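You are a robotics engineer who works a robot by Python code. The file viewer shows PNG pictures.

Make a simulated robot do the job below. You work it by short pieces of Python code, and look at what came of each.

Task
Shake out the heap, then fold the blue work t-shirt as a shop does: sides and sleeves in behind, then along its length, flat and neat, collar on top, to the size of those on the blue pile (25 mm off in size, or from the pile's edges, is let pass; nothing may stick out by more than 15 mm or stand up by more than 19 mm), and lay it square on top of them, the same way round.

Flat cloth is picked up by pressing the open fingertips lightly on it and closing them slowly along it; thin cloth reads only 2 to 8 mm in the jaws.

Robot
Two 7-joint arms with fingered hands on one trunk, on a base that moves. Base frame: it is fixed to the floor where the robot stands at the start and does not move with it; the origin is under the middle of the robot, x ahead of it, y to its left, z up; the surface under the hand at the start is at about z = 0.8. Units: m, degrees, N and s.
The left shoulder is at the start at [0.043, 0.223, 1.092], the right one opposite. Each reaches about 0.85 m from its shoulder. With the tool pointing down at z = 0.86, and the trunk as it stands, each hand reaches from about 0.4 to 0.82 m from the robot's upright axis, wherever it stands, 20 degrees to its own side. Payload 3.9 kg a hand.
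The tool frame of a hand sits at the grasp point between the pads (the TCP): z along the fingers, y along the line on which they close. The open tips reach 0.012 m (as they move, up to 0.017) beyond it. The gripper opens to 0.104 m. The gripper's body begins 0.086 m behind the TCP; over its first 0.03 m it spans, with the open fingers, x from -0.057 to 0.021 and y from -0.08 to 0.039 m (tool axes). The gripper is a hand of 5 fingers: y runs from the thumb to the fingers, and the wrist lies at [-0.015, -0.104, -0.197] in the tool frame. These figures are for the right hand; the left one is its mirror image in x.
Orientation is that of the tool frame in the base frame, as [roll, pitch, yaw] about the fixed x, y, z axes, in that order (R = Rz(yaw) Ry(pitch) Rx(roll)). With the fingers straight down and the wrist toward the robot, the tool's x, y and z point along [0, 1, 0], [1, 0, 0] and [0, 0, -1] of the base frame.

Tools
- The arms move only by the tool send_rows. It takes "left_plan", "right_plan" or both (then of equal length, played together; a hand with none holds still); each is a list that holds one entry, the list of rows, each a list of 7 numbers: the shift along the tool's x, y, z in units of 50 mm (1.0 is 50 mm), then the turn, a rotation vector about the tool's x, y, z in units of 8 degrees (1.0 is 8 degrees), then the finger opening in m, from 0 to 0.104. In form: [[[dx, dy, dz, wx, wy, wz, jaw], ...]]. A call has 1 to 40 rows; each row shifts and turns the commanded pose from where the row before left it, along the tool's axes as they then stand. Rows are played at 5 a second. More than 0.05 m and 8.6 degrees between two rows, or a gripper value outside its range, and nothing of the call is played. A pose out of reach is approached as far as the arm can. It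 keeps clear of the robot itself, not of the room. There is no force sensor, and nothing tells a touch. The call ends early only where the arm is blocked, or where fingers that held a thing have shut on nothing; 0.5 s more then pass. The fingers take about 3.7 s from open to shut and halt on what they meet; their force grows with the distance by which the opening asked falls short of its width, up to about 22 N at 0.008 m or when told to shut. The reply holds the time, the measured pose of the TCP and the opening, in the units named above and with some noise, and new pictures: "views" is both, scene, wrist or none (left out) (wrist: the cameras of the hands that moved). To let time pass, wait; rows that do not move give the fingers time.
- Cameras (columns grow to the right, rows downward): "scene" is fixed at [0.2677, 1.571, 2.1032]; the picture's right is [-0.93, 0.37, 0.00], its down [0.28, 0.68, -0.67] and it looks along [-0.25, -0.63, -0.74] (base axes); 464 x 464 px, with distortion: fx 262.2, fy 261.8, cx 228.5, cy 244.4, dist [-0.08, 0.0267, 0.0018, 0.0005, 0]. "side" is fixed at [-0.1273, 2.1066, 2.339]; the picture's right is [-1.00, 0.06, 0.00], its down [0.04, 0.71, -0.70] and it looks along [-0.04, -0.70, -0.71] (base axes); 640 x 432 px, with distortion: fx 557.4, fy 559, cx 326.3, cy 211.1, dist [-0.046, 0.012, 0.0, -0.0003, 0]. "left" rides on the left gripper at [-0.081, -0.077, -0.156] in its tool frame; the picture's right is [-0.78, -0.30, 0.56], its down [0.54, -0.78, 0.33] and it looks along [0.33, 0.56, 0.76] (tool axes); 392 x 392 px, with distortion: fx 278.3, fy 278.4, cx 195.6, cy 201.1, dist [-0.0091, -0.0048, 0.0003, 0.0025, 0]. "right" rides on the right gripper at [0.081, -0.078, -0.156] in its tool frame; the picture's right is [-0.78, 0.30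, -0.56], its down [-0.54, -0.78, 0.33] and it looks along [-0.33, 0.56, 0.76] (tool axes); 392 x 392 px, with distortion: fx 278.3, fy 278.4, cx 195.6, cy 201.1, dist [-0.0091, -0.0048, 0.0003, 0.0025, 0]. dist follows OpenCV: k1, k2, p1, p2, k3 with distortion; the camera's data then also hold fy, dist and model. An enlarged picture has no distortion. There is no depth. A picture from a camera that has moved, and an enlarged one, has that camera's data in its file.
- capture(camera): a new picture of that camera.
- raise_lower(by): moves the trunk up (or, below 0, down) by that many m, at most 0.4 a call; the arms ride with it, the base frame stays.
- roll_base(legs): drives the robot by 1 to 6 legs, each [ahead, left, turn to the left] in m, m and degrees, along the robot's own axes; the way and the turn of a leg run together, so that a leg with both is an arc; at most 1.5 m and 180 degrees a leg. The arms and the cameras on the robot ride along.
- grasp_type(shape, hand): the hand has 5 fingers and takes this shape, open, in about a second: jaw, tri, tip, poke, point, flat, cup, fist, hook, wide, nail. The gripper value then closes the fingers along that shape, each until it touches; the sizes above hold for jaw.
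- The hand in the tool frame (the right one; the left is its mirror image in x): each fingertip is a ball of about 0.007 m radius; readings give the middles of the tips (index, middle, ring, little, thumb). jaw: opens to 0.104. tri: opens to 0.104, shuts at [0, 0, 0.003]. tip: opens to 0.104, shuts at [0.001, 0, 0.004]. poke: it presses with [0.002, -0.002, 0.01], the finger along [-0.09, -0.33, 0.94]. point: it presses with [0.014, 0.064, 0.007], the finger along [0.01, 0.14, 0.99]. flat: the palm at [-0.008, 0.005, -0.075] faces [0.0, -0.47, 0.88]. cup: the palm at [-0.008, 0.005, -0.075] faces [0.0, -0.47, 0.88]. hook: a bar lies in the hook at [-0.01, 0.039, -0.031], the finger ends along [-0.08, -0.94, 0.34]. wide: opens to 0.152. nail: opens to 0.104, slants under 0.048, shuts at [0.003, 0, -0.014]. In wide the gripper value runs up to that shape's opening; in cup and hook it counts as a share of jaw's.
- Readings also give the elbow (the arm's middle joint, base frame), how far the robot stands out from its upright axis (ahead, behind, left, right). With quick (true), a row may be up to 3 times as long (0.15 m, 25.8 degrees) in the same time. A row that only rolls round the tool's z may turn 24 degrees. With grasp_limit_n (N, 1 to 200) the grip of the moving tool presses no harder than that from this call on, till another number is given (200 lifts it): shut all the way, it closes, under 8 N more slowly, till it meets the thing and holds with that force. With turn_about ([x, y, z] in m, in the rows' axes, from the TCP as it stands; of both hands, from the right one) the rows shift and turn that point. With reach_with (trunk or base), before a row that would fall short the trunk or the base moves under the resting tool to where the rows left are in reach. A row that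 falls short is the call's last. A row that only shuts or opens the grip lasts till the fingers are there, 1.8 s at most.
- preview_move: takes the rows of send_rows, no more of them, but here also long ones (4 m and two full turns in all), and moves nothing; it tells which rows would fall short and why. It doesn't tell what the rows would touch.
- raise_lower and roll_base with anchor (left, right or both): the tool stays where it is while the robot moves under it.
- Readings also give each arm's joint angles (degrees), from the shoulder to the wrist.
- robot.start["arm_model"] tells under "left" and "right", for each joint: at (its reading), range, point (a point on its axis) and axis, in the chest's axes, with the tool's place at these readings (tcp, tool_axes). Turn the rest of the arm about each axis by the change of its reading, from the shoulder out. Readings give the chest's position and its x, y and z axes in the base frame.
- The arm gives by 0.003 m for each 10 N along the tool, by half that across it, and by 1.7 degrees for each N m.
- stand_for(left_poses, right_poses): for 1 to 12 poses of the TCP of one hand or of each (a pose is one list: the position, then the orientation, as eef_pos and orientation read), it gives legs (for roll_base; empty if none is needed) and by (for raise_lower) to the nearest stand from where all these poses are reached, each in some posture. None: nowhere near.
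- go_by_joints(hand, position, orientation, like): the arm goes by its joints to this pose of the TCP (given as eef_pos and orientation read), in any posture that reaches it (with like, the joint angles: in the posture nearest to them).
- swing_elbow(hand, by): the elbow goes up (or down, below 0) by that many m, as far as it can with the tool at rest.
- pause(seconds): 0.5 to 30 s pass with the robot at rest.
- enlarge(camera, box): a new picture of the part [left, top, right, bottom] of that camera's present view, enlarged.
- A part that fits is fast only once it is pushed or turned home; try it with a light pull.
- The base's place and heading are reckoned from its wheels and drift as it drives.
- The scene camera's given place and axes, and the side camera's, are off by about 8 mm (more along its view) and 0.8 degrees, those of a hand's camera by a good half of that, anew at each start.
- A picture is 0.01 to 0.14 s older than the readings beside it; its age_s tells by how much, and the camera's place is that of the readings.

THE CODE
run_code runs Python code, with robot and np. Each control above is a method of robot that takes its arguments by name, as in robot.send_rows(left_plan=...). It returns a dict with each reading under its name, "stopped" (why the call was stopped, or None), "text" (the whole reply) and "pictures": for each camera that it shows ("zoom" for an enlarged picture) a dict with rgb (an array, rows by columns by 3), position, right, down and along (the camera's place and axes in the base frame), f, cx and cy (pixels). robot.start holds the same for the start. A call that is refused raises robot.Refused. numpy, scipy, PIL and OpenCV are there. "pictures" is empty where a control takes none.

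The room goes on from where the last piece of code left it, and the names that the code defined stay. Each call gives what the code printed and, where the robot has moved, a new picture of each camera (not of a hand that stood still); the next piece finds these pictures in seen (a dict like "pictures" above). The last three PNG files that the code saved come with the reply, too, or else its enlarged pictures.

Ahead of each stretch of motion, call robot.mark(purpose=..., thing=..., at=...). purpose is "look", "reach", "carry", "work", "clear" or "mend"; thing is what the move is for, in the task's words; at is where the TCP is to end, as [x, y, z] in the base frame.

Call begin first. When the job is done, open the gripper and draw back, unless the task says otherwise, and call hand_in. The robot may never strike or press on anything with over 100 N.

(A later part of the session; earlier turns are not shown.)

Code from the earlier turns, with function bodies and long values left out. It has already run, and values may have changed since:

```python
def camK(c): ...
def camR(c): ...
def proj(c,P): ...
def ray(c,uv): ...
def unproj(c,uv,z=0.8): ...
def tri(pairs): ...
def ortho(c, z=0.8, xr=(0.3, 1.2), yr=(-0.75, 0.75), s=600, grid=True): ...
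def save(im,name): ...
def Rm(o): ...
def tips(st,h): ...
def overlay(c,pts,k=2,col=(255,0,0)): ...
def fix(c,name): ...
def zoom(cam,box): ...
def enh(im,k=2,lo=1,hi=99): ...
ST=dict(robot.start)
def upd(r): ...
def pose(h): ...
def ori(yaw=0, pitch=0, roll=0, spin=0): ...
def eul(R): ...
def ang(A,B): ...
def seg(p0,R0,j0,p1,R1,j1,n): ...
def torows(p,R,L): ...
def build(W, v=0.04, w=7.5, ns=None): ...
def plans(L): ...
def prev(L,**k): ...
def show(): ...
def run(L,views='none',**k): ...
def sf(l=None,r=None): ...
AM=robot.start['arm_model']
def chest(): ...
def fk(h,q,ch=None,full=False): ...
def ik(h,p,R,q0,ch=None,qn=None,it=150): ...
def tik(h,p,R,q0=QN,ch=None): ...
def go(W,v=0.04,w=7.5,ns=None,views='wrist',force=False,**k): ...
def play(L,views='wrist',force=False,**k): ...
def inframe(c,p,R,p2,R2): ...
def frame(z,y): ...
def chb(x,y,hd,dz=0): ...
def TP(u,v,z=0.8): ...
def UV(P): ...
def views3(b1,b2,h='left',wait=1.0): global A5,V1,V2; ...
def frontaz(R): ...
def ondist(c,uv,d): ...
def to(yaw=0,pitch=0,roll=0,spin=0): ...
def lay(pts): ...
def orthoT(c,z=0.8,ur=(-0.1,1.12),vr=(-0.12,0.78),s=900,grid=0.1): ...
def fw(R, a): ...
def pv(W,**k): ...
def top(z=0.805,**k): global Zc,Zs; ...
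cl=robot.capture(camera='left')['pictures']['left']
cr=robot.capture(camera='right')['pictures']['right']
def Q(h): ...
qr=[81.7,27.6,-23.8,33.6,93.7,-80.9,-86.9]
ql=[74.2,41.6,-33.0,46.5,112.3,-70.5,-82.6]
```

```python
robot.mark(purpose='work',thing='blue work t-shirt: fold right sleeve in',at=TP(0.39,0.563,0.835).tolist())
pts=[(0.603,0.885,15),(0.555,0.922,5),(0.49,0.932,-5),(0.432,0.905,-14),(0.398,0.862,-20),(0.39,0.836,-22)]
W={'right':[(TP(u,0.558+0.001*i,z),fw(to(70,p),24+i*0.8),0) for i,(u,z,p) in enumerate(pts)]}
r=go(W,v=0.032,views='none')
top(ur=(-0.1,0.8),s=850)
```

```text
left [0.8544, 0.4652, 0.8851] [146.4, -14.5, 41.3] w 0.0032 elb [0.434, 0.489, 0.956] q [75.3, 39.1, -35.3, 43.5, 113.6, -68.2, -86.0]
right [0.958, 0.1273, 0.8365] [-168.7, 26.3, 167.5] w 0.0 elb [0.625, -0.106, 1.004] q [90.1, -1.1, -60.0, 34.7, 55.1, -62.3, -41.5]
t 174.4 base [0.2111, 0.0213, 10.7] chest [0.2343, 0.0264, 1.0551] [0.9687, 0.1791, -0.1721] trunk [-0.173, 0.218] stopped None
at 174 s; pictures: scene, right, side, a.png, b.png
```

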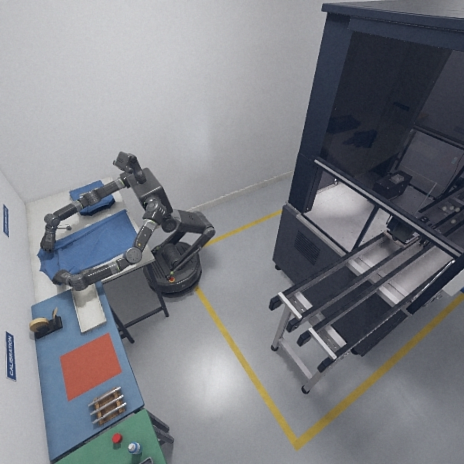

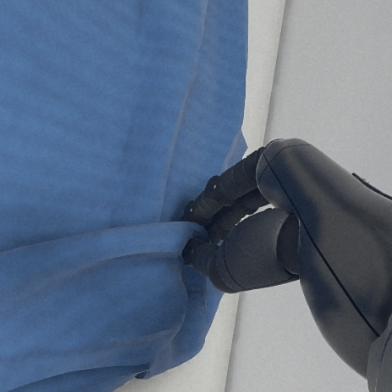

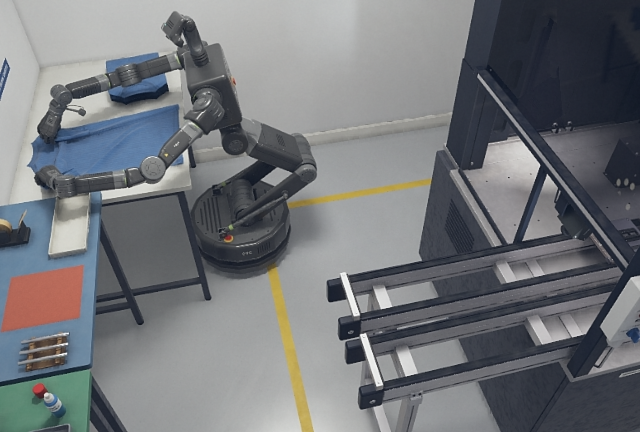

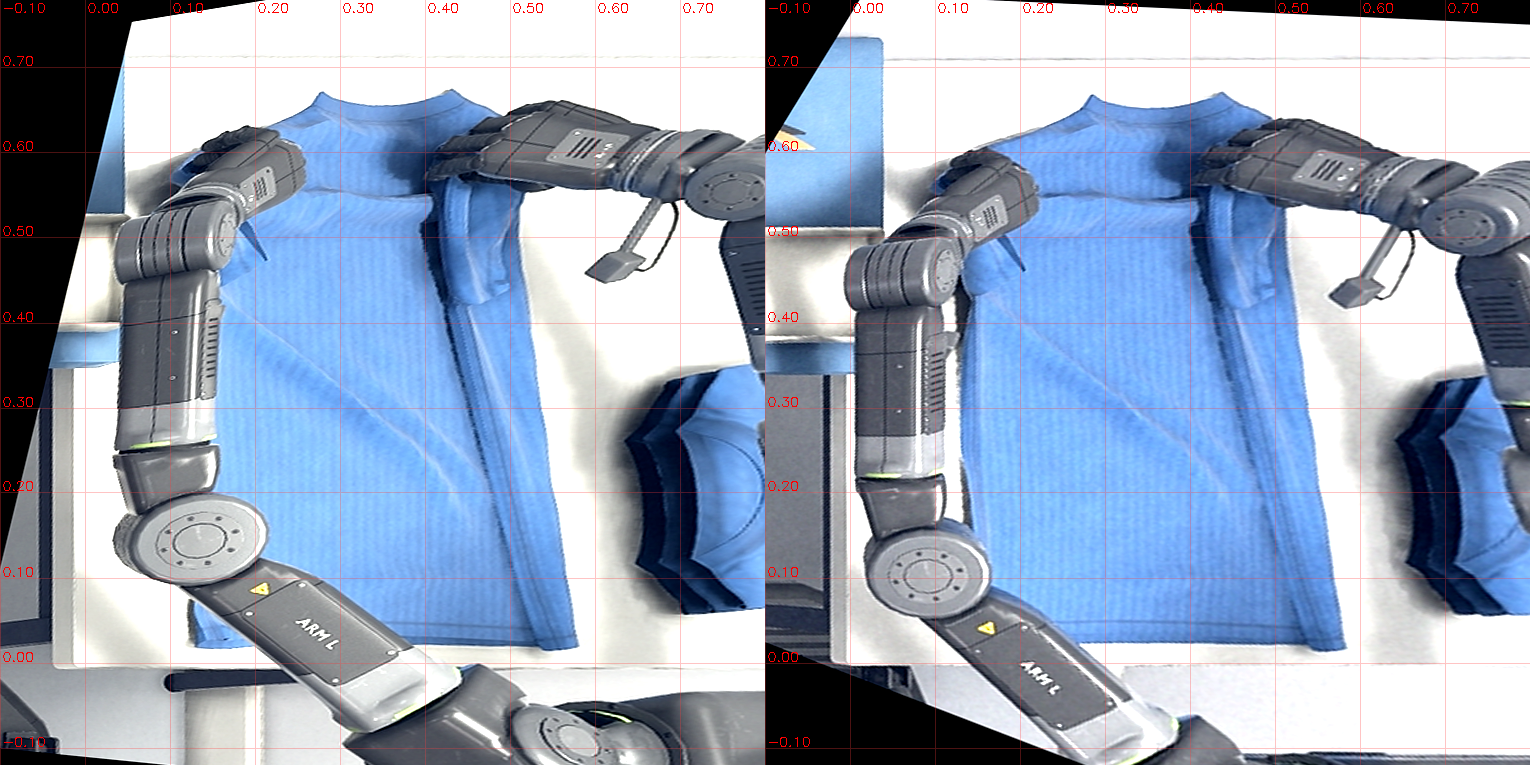

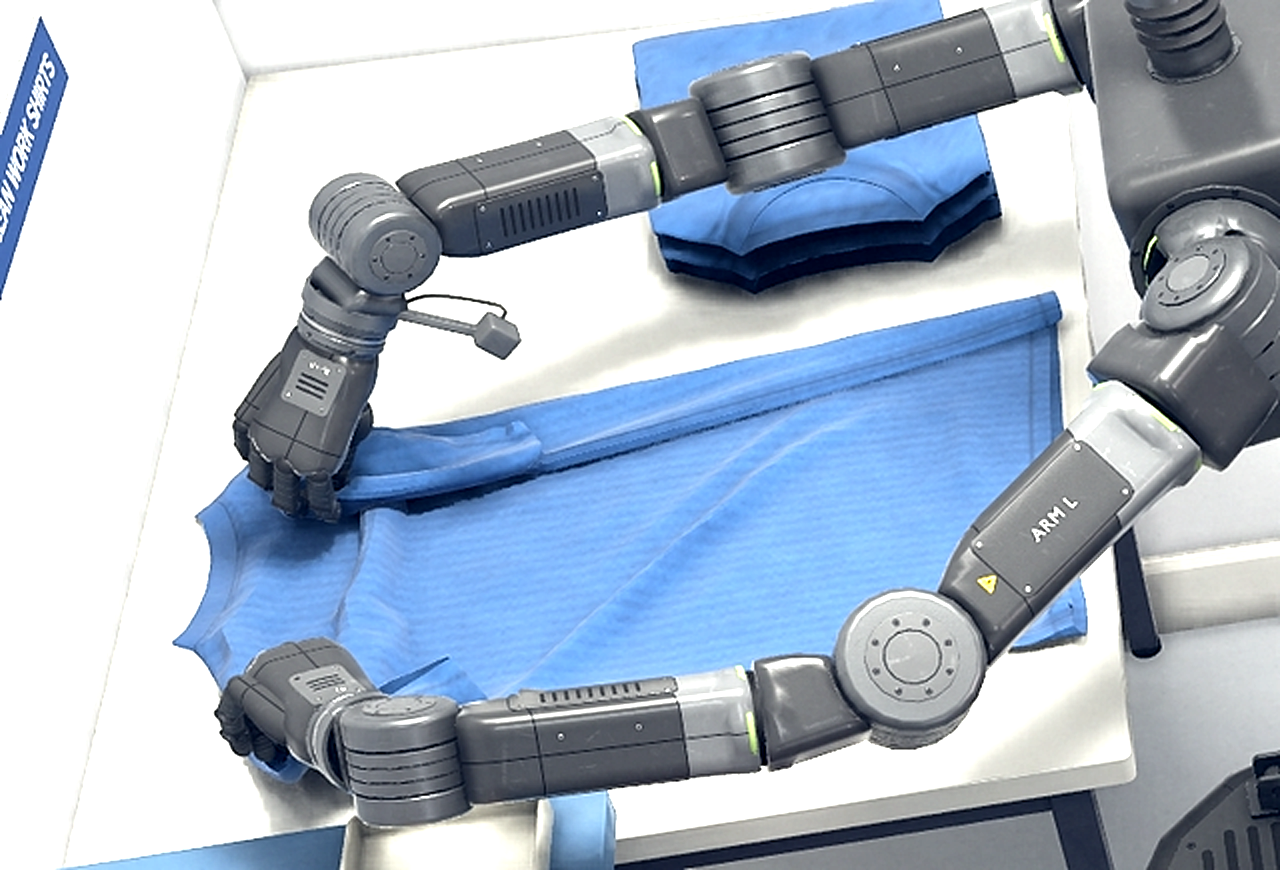

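```python
z1=zoom('side',[28,100,108,160]); z2=zoom('scene',[34,215,94,275]); cr=robot.capture(camera='right')['pictures']['right']; cl=robot.capture(camera='left')['pictures']['left']
save(enh(z1['rgb']),'a.png'); save(enh(z2['rgb']),'b.png'); save(np.hstack([enh(cl['rgb']),enh(cr['rgb'])]),'c.png')
```

```text
at 174 s; pictures: a.png, b.png, c.png
```

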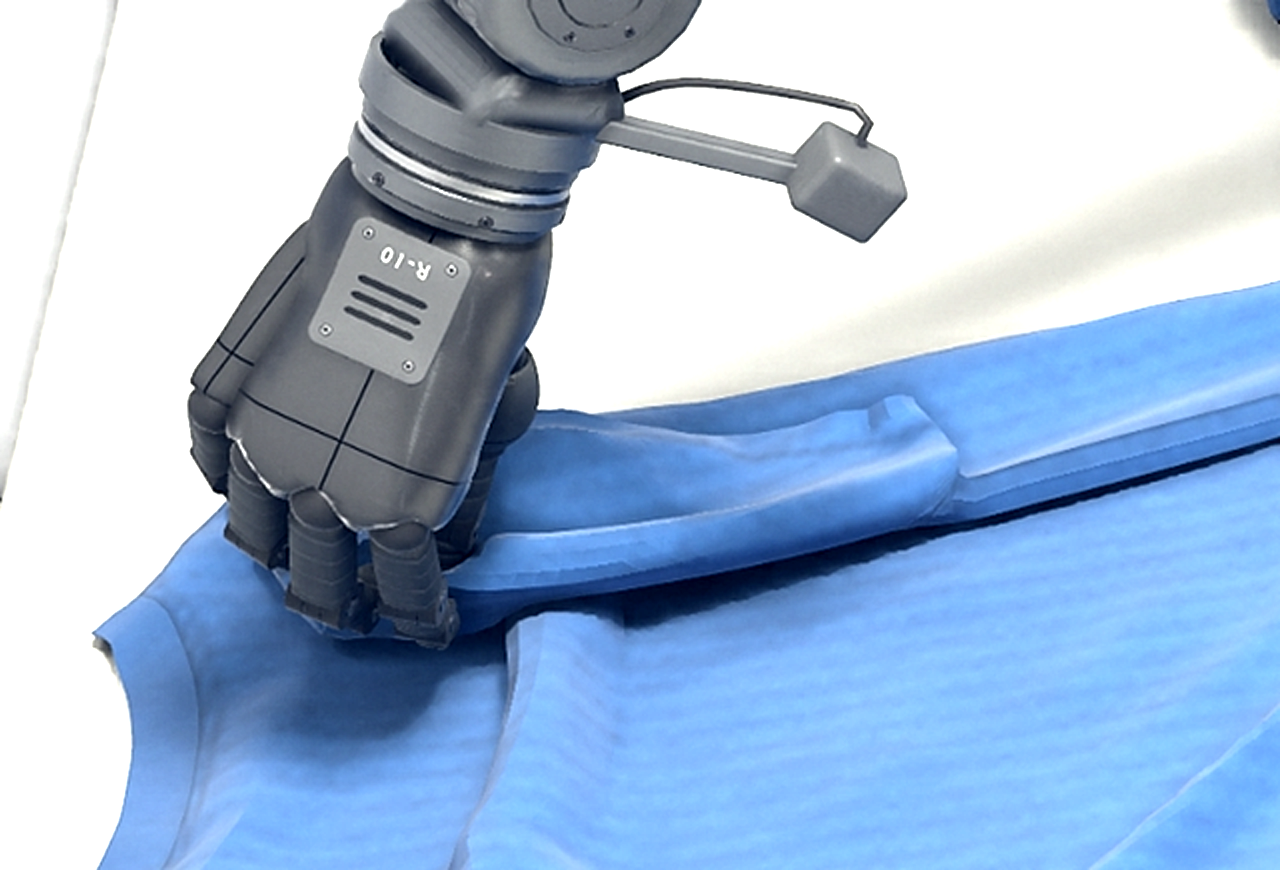

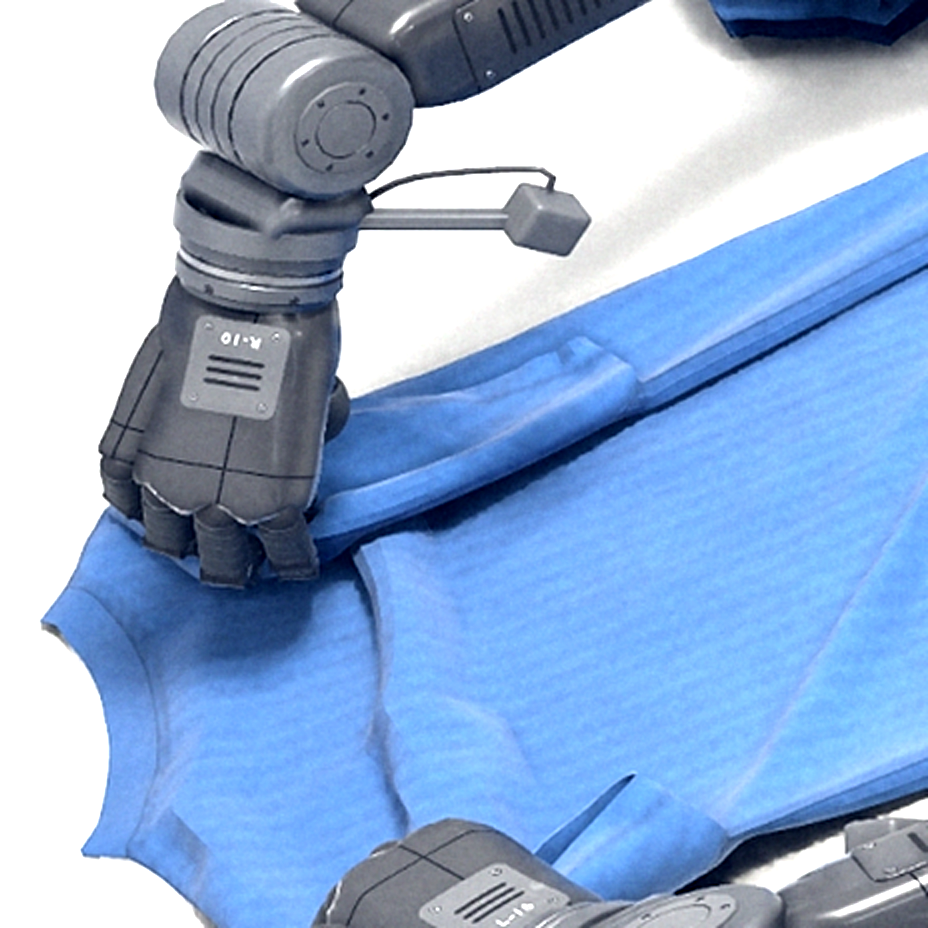

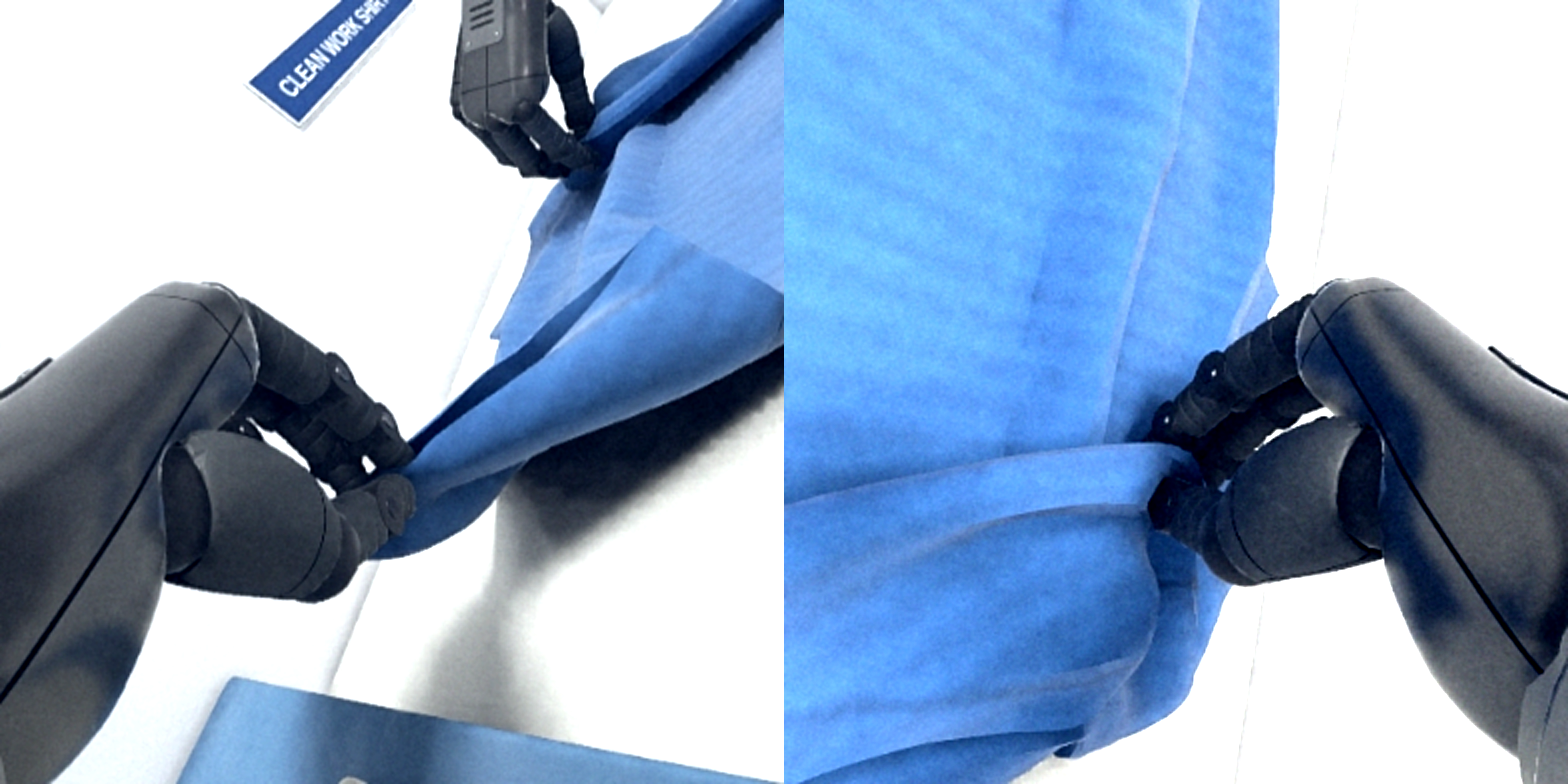

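```python
robot.mark(purpose='reach',thing='blue work t-shirt: tip of right sleeve',at=TP(0.45,0.55,0.91).tolist())
W={'right':[(TP(0.381,0.563,0.838),None,0.04),(TP(0.385,0.558,0.875),fw(to(70,-14),27),0.05),(TP(0.44,0.55,0.915),fw(to(70,0),25),0.055)]}
r=go(W,v=0.03,ns=[3,2,2],views='none')
z1=zoom('side',[28,100,108,160]); z2=zoom('scene',[34,215,94,275]); cr=fix(robot.capture(camera='right')['pictures']['right'],'right')
save(enh(z1['rgb']),'a.png'); save(enh(z2['rgb']),'b.png'); save(enh(cr['rgb']),'c.png')
```

```text
left [0.8544, 0.4651, 0.885] [146.4, -14.5, 41.3] w 0.0032 elb [0.434, 0.489, 0.956] q [75.3, 39.1, -35.3, 43.4, 113.7, -68.2, -86.0]
right [0.9544, 0.0761, 0.9153] [171.5, 23.6, 168.8] w 0.0547 elb [0.634, -0.212, 0.996] q [88.0, 17.4, -52.5, 55.1, 75.6, -61.9, -51.1]
t 177.3 base [0.2111, 0.0213, 10.7] chest [0.2345, 0.0259, 1.0548] [0.9686, 0.1791, -0.1725] trunk [-0.173, 0.218] stopped None
at 177 s; pictures: scene, right, side, a.png, b.png, c.png
```

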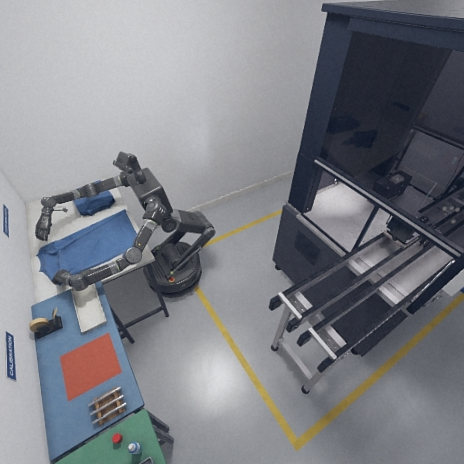

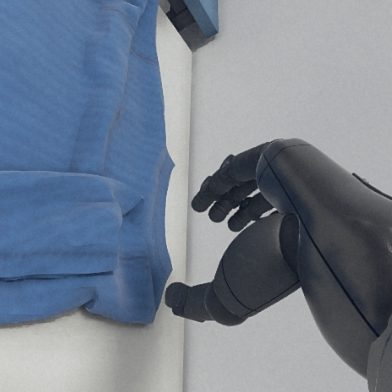

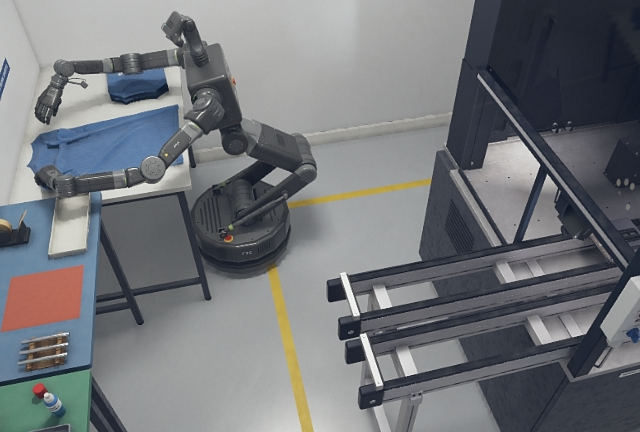

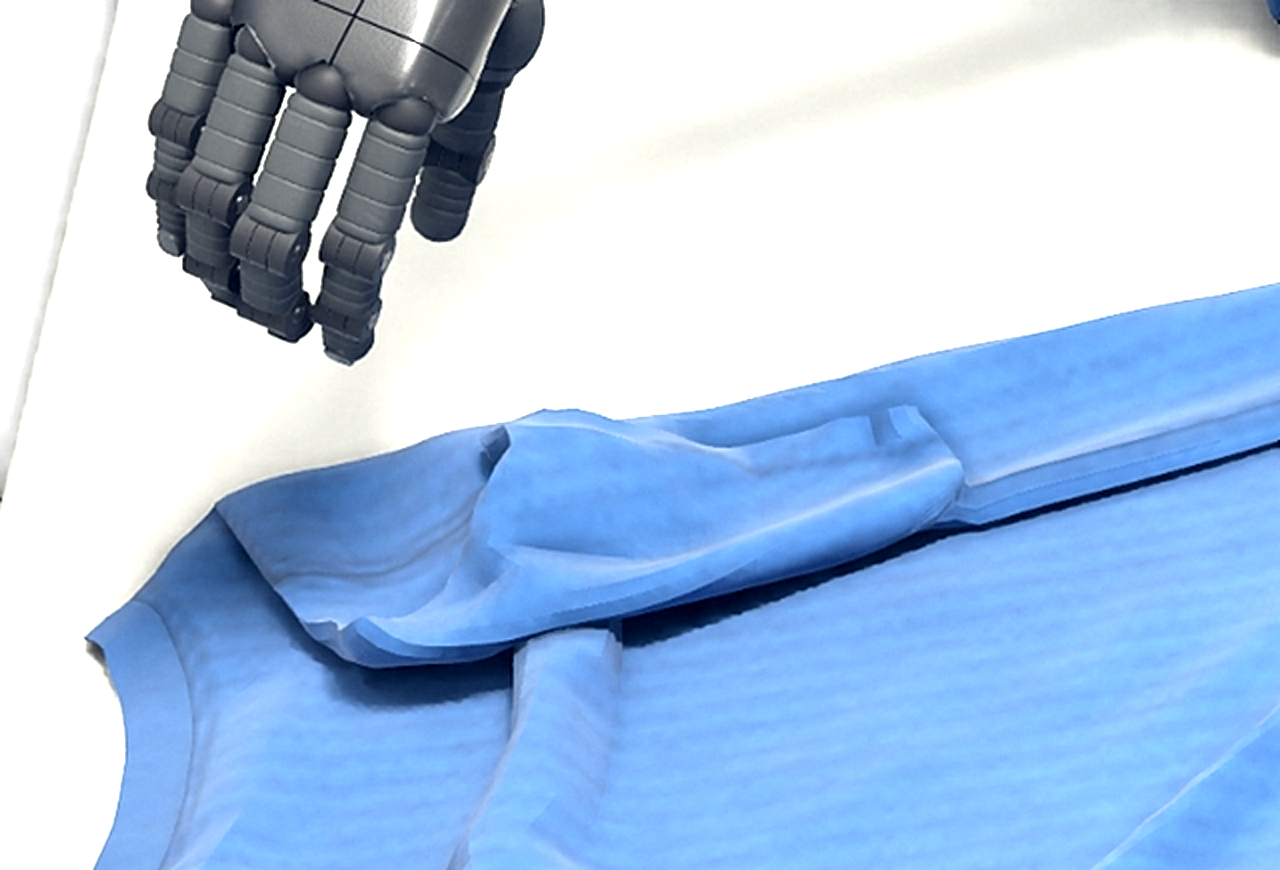

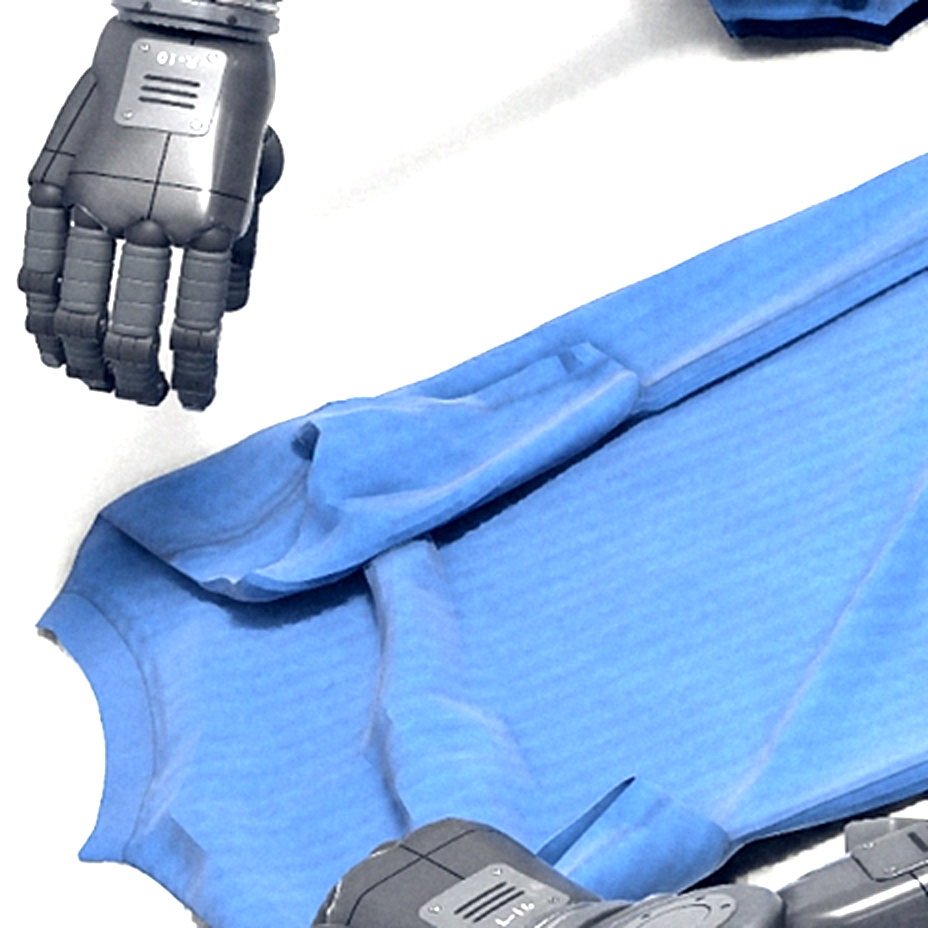

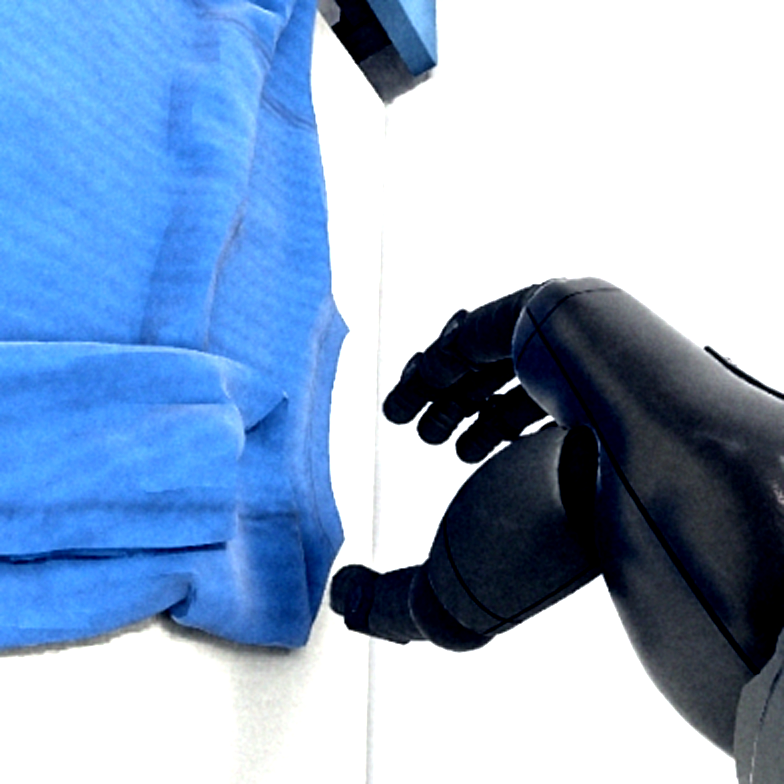

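```python
def T2(*a):
    o=tri([(c,np.array(p)/2) for c,p in a]); P=o[0] if isinstance(o,tuple) else o
    print(UV(P).round(3)[0], o[1] if isinstance(o,tuple) else ''); return P
print('C'); T2((z1,(505,424)),(z2,(315,422)),(cr,(228,543)))
print('pinch tuft'); T2((z1,(305,622)),(z2,(197,580)),(cr,(287,396)))
print('shoulder fold corner'); T2((z1,(216,505)),(z2,(100,514)),(cr,(306,646)))
print('collar R'); T2((z1,(86,639)),(z2,(37,625)),(cr,(344,542)))
print('collar L'); T2((z2,(80,858)),(cr,(349,331)))
zr=zoom('right',[0,140,200,340]); save(enh(zr['rgb']),'c.png')
save(np.hstack([orthoT(cr,0.82,ur=(0.25,0.6),vr=(0.35,0.72),s=1500,grid=0.05),orthoT(z1,0.82,ur=(0.25,0.6),vr=(0.35,0.72),s=1500,grid=0.05),orthoT(z2,0.82,ur=(0.25,0.6),vr=(0.35,0.72),s=1500,grid=0.05)]),'a.png')
```

```text
C
[0.448 0.539 0.848] [array([ 3.3, -1.4]), array([-3.1,  1.3]), array([-1.3, -0.7])]
pinch tuft
[0.371 0.589 0.84 ] [array([ 8.4, -0.8]), array([10.2,  5.8]), array([10.8,  4.5])]
shoulder fold corner
[0.484 0.641 0.809] [array([ 3.3, -1.8]), array([-0.2,  2.6]), array([1.1, 0.5])]
collar R
[0.425 0.672 0.808] [array([ 4.1, -2.7]), array([0. , 3.6]), array([1.3, 0.6])]
collar L
[0.276 0.667 0.806] [array([2.5, 0.7]), array([1.1, 0.5])]
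at 177 s; pictures: c.png, a.png
```

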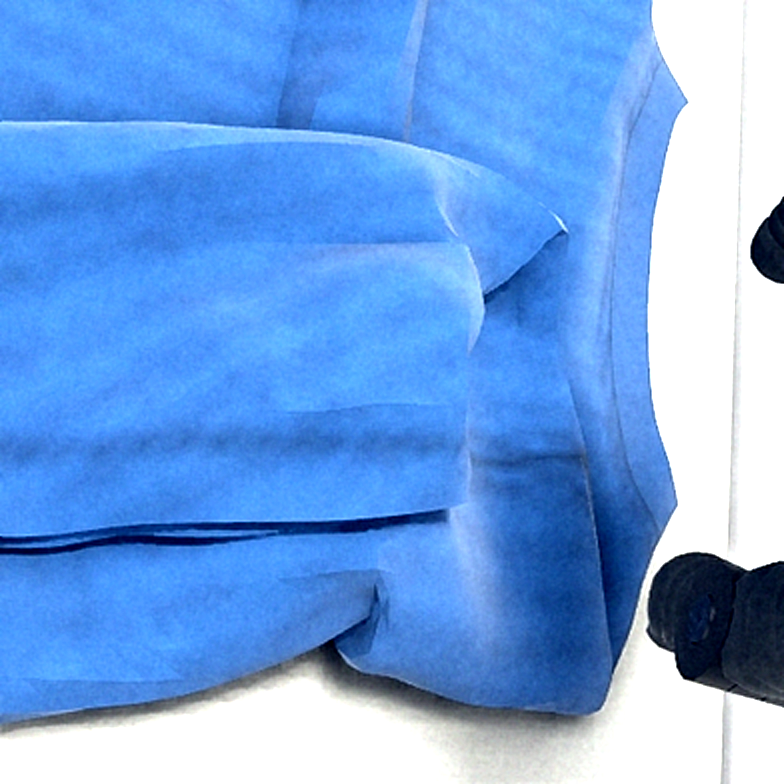

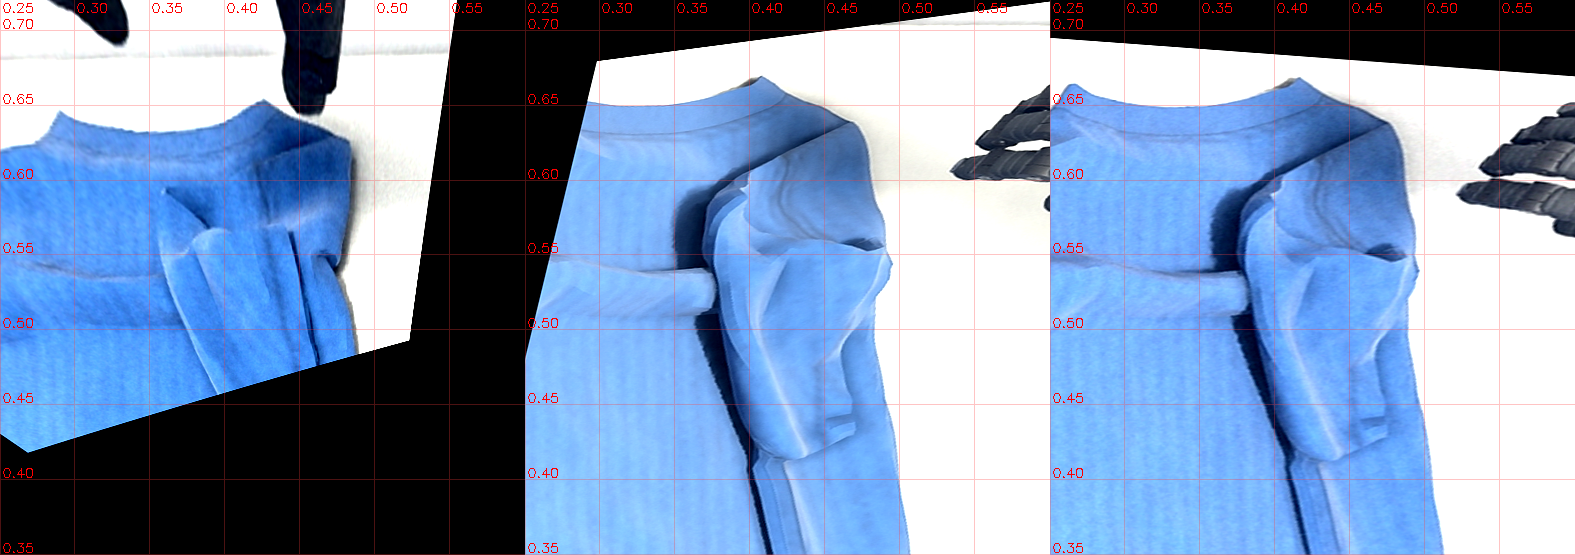

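```python
def curve3(cA,ptsA,cB,polyB,zs=np.arange(0.795,0.89,0.0005)):
    polyB=np.array(polyB,float)/2; t=np.linspace(0,1,60)[:,None]
    dense=np.vstack([polyB[i]*(1-t)+polyB[i+1]*t for i in range(len(polyB)-1)])
    out=[]
    for p in ptsA:
        P=np.array([np.ravel(unproj(cA,np.array(p)/2,z)) for z in zs]); q=proj(cB,P)
        d=np.linalg.norm(q[:,None]-dense[None],axis=2).min(1); i=d.argmin(); print(p,UV(P[i]).round(3)[0],round(d[i],1)); out.append(P[i])
    return np.array(out)
print('hem'); hem=[(228,543),(150,546),(75,551),(0,556),(-150,565)]
curve3(z1,[(510,422),(545,410),(615,420),(680,438),(735,447),(800,432),(870,415)],cr,hem)
curve3(z2,[(320,420),(335,402),(385,397),(440,402),(500,385)],cr,hem)
print('inner loop lower edge/right fold')
fold=[(306,646),(250,642),(190,630),(160,615),(120,632),(60,643),(0,650),(-150,660)]
curve3(z1,[(300,470),(380,452),(440,433),(700,408),(800,385)],cr,fold)
print(tips(ST,'right').round(3), UV(tips(ST,'right')).round(3))
```

```text
hem
(510, 422) [0.449 0.54  0.847] 0.4
(545, 410) [0.45  0.529 0.849] 0.4
(615, 420) [0.454 0.512 0.839] 0.6
(680, 438) [0.456 0.497 0.828] 0.4
(735, 447) [0.459 0.483 0.82 ] 0.4
(800, 432) [0.463 0.464 0.819] 0.6
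(870, 415) [0.468 0.444 0.819] 0.3
(320, 420) [0.45  0.535 0.847] 0.3
(335, 402) [0.452 0.526 0.852] 0.5
(385, 397) [0.455 0.509 0.843] 0.4
(440, 402) [0.458 0.492 0.828] 0.4
(500, 385) [0.463 0.468 0.821] 0.5
inner loop lower edge/right fold
(300, 470) [0.483 0.616 0.817] 0.4
(380, 452) [0.483 0.591 0.82 ] 0.3
(440, 433) [0.481 0.571 0.825] 0.2
(700, 408) [0.486 0.496 0.818] 0.1
(800, 385) [0.489 0.466 0.819] 0.7
[[0.956 0.11  0.914]
 [0.97  0.109 0.922]
 [0.984 0.106 0.931]
 [0.993 0.104 0.949]
 [0.951 0.041 0.908]] [[0.406 0.557 0.914]
 [0.409 0.57  0.922]
 [0.415 0.584 0.931]
 [0.419 0.593 0.949]
 [0.473 0.54  0.908]]
at 177 s; pictures: none, as the robot has not moved
```

```python
T2((z1,(490,543)),(z2,(343,500)),(cr,(232,404)))
T2((z1,(503,577)),(z2,(338,528)),(cr,(220,378)))
curve3(cr,[(0,342),(75,342),(150,345),(200,352)],z1,[(350,620),(420,620),(520,595),(650,575),(760,530),(945,465)])
for u,v,z in [(0.42,0.53,0.84),(0.42,0.53,0.85),(0.467,0.53,0.84),(0.467,0.53,0.83)]:
    print(u,v,z,(proj(cr,TP(u,v,z))*2).round(),(proj(z1,TP(u,v,z))*2).round())
R=fw(to(80,10),25)
print(UV(TP(0.44,0.53,0.843)+np.array(ST['right_fingertips'])@R.T).round(3))
tik('right',TP(0.45,0.53,0.843),R,ST['right_joint angles']);
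tik('right',TP(0.28,0.535,0.835),fw(to(70,-25),28),ST['right_joint angles']);
```

```text
[0.392 0.537 0.845] [array([ 8.2, -2.1]), array([-3.9,  3.1]), array([1.2, 0.2])]
[0.38  0.537 0.84 ] [array([ 3.1, -0.1]), array([3.6, 1.6]), array([4.5, 1.8])]
(0, 342) [0.401 0.452 0.833] 0.4
(75, 342) [0.391 0.473 0.834] 0.1
(150, 345) [0.378 0.5   0.834] 0.4
(200, 352) [0.373 0.521 0.838] 0.5
0.42 0.53 0.84 [[202. 465.]] [[546. 494.]]
0.42 0.53 0.85 [[220. 462.]] [[534. 468.]]
0.467 0.53 0.84 [[181. 591.]] [[560. 403.]]
0.467 0.53 0.83 [[163. 592.]] [[571. 429.]]
[[0.406 0.53  0.845]
 [0.407 0.543 0.853]
 [0.41  0.558 0.863]
 [0.413 0.566 0.88 ]
 [0.474 0.528 0.832]]
right [0.94 0.06 0.84] [ 77.  20. -46.  55.  87. -61. -75.] err 0.0 0.0 elb [ 0.62 -0.23  0.94]
right [0.91 0.23 0.84] [ 96. -21. -70.  13.  60. -58. -37.] err 0.007 0.3 elb [ 0.58 -0.    1.04]
at 177 s; pictures: none, as the robot has not moved
```

```python
robot.mark(purpose='reach',thing='blue work t-shirt: tip of right sleeve',at=TP(0.442,0.526,0.846).tolist())
R=fw(to(80,3),25)
r=go({'right':[(TP(0.443,0.527,0.875),R,0.042),(TP(0.443,0.526,0.846),R,0.042)]},v=0.025,views='none')
print(UV(tips(ST,'right')).round(3))
z1=zoom('side',[28,100,108,160]); cr=fix(robot.capture(camera='right')['pictures']['right'],'right'); zr=zoom('right',[100,150,300,350])
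save(enh(z1['rgb']),'a.png'); save(enh(zr['rgb']),'c.png')
```

```text
left [0.8544, 0.465, 0.8852] [146.4, -14.5, 41.3] w 0.0032 elb [0.434, 0.489, 0.956] q [75.3, 39.1, -35.3, 43.4, 113.7, -68.3, -86.1]
right [0.9321, 0.0688, 0.8454] [171.9, 24.5, 178.9] w 0.0427 elb [0.621, -0.229, 0.951] q [79.3, 19.9, -50.4, 58.4, 80.7, -61.1, -65.2]
t 178.5 base [0.2111, 0.0213, 10.7] chest [0.2344, 0.0257, 1.0549] [0.9686, 0.1791, -0.1724] trunk [-0.173, 0.218] stopped None
[[0.414 0.527 0.842]
 [0.417 0.542 0.85 ]
 [0.42  0.554 0.861]
 [0.421 0.563 0.878]
 [0.47  0.523 0.84 ]]
at 179 s; pictures: scene, right, side, a.png, c.png
```

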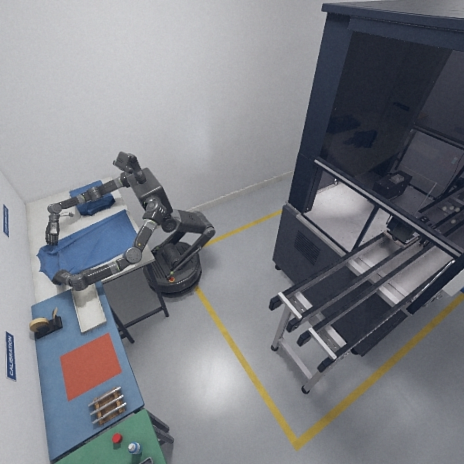

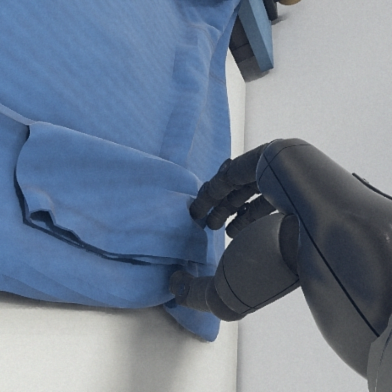

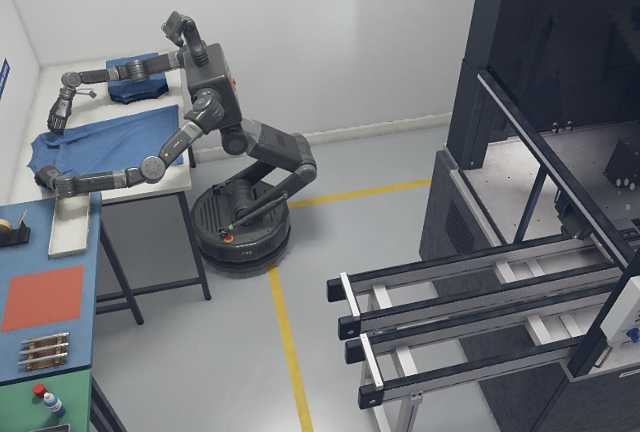

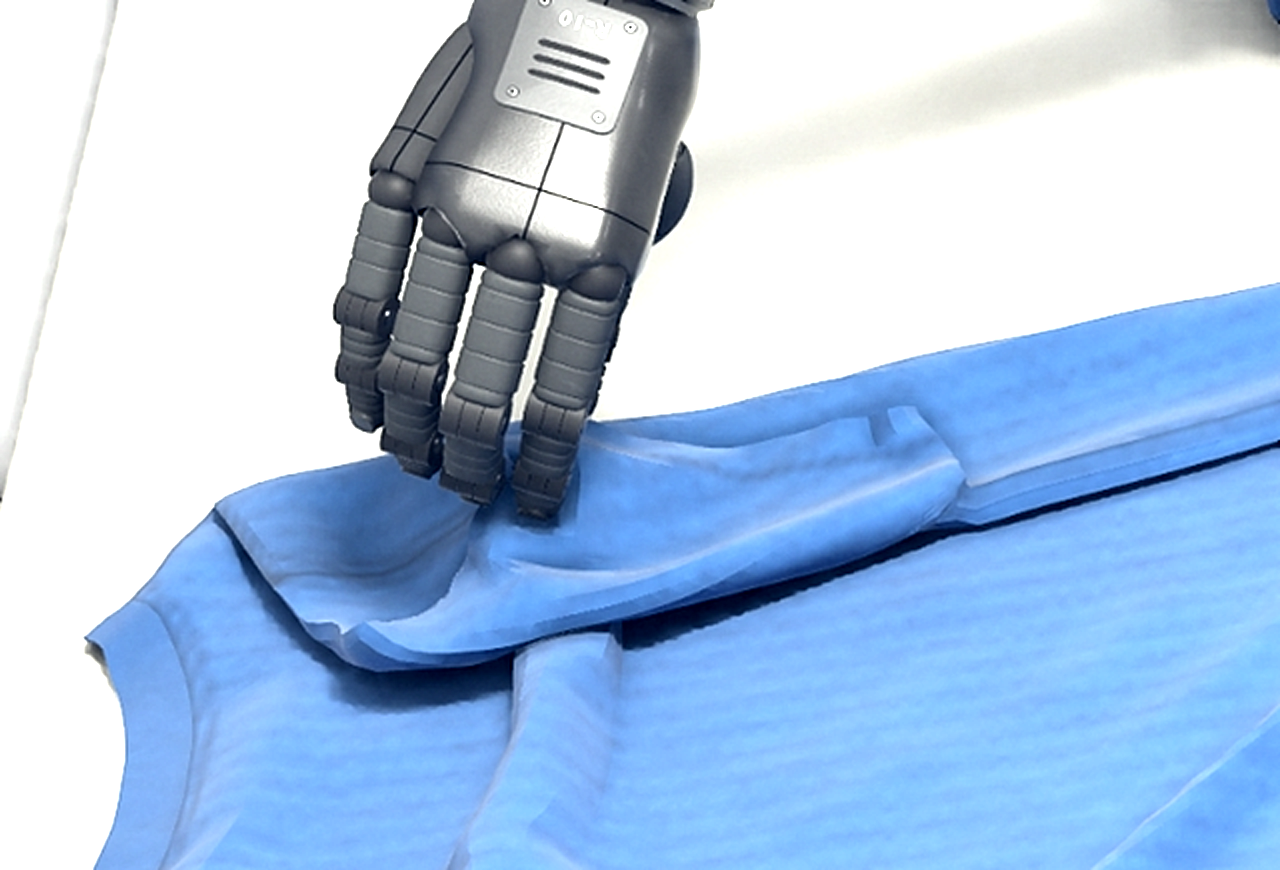

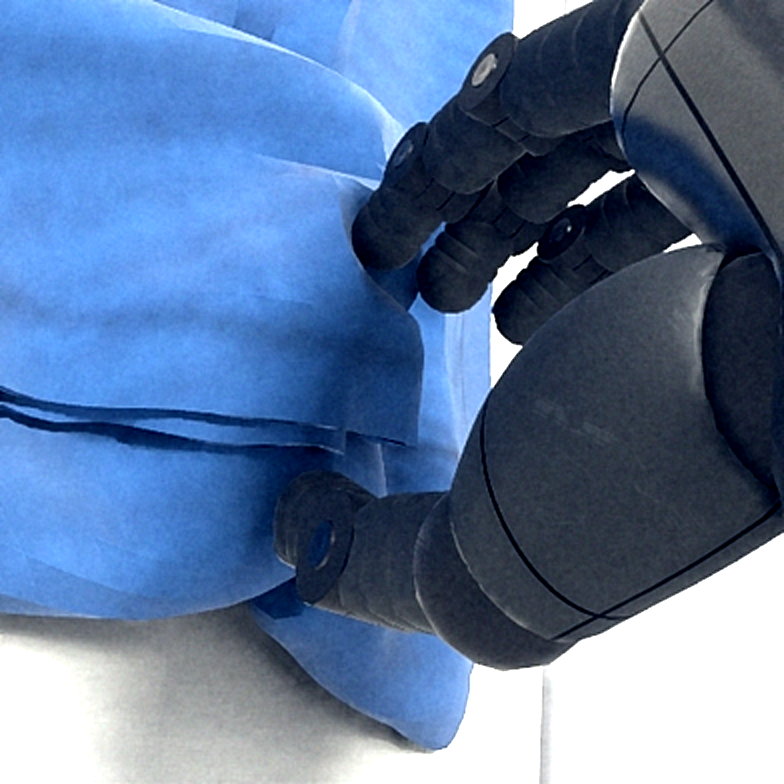

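```python
robot.mark(purpose='work',thing='blue work t-shirt: turn right sleeve flat',at=TP(0.435,0.528,0.875).tolist())
r=go({'right':[(TP(0.444,0.526,0.842),R,0.024),(TP(0.444,0.526,0.842),R,0.0),(None,None,0.0),(TP(0.432,0.528,0.875),R,0.0)]},v=0.02,ns=[3,4,2,2],views='none')
z1=zoom('side',[28,100,108,160]); zr=zoom('right',[60,130,300,370])
save(enh(z1['rgb']),'a.png'); save(enh(zr['rgb']),'c.png')
```

```text
left [0.8542, 0.4653, 0.8851] [146.4, -14.5, 41.3] w 0.0032 elb [0.434, 0.489, 0.956] q [75.3, 39.1, -35.3, 43.4, 113.7, -68.3, -86.1]
right [0.9308, 0.0803, 0.8752] [172.5, 24.2, 179.2] w 0.0053 elb [0.628, -0.221, 0.9709] q [83.3, 18.8, -52.1, 57.6, 81.3, -62.8, -62.4]
t 181.3 base [0.2111, 0.0213, 10.7] chest [0.2342, 0.026, 1.0548] [0.9686, 0.1791, -0.1723] trunk [-0.173, 0.218] stopped None
at 181 s; pictures: scene, right, side, a.png, c.png
```

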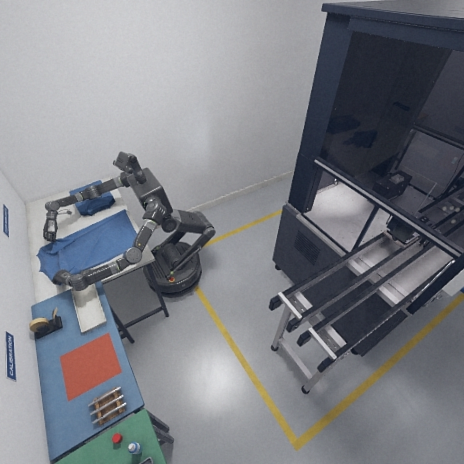

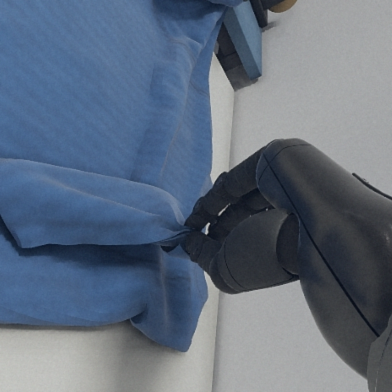

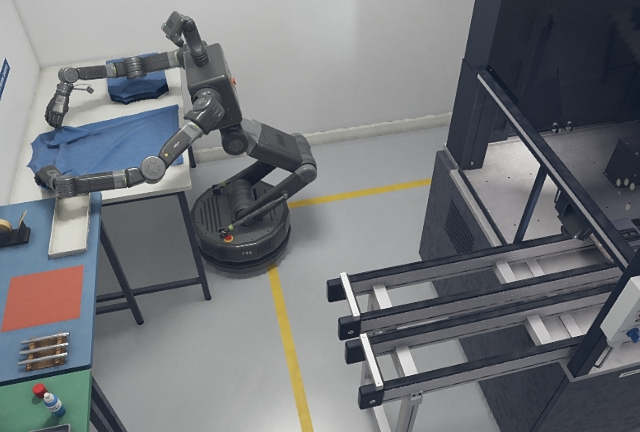

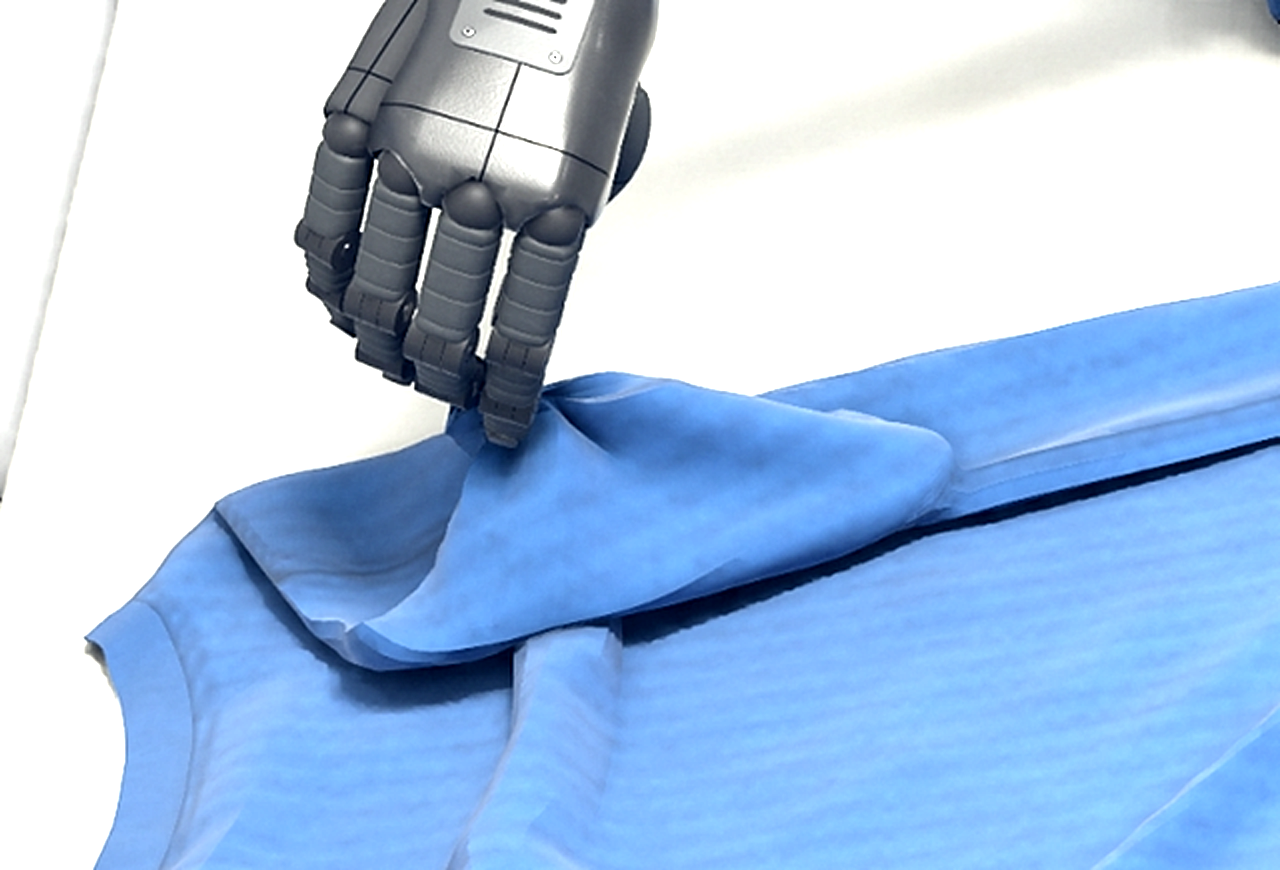

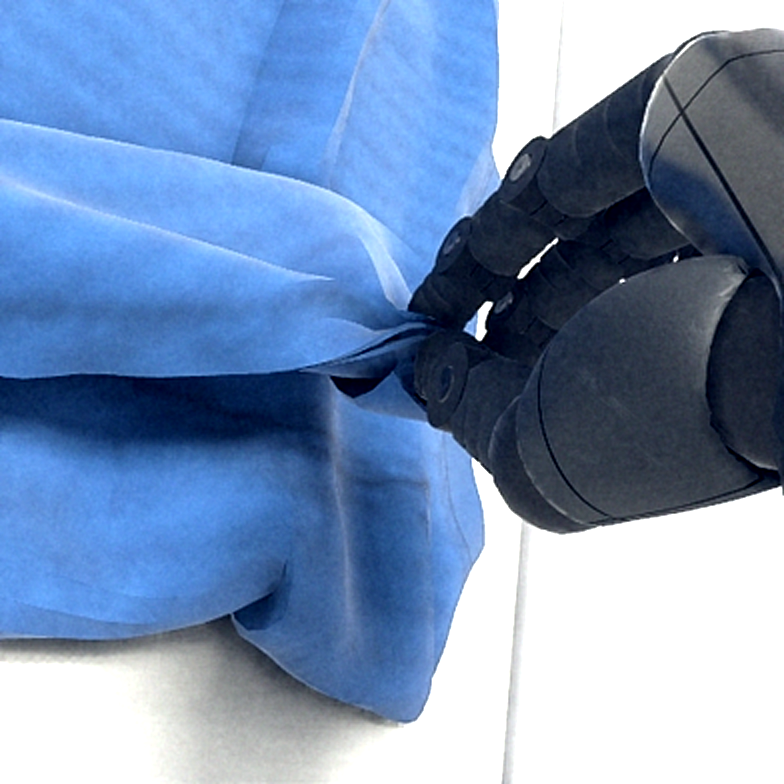

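```python
robot.mark(purpose='work',thing='blue work t-shirt: turn right sleeve flat',at=TP(0.297,0.537,0.838).tolist())
pts=[(0.39,0.532,0.902,-3,28),(0.34,0.535,0.888,-10,31),(0.308,0.537,0.86,-15,33),(0.297,0.537,0.838,-18,34)]
W={'right':[(TP(u,v,z),fw(to(72,p),t),0) for (u,v,z,p,t) in pts]}
r=go(W,v=0.03,views='none')
top(ur=(-0.1,0.8),s=850)
```

```text
left [0.8544, 0.465, 0.885] [146.4, -14.5, 41.4] w 0.0032 elb [0.434, 0.489, 0.956] q [75.3, 39.0, -35.3, 43.4, 113.6, -68.1, -86.0]
right [0.9175, 0.2139, 0.8381] [-173.7, 32.5, 168.5] w 0.0053 elb [0.62, -0.092, 1.002] q [90.3, -3.4, -73.2, 45.3, 53.8, -54.7, -26.1]
t 183.3 base [0.2111, 0.0213, 10.7] chest [0.234, 0.0266, 1.0555] [0.9688, 0.179, -0.1715] trunk [-0.173, 0.218] stopped None
at 183 s; pictures: scene, right, side, a.png, b.png
```

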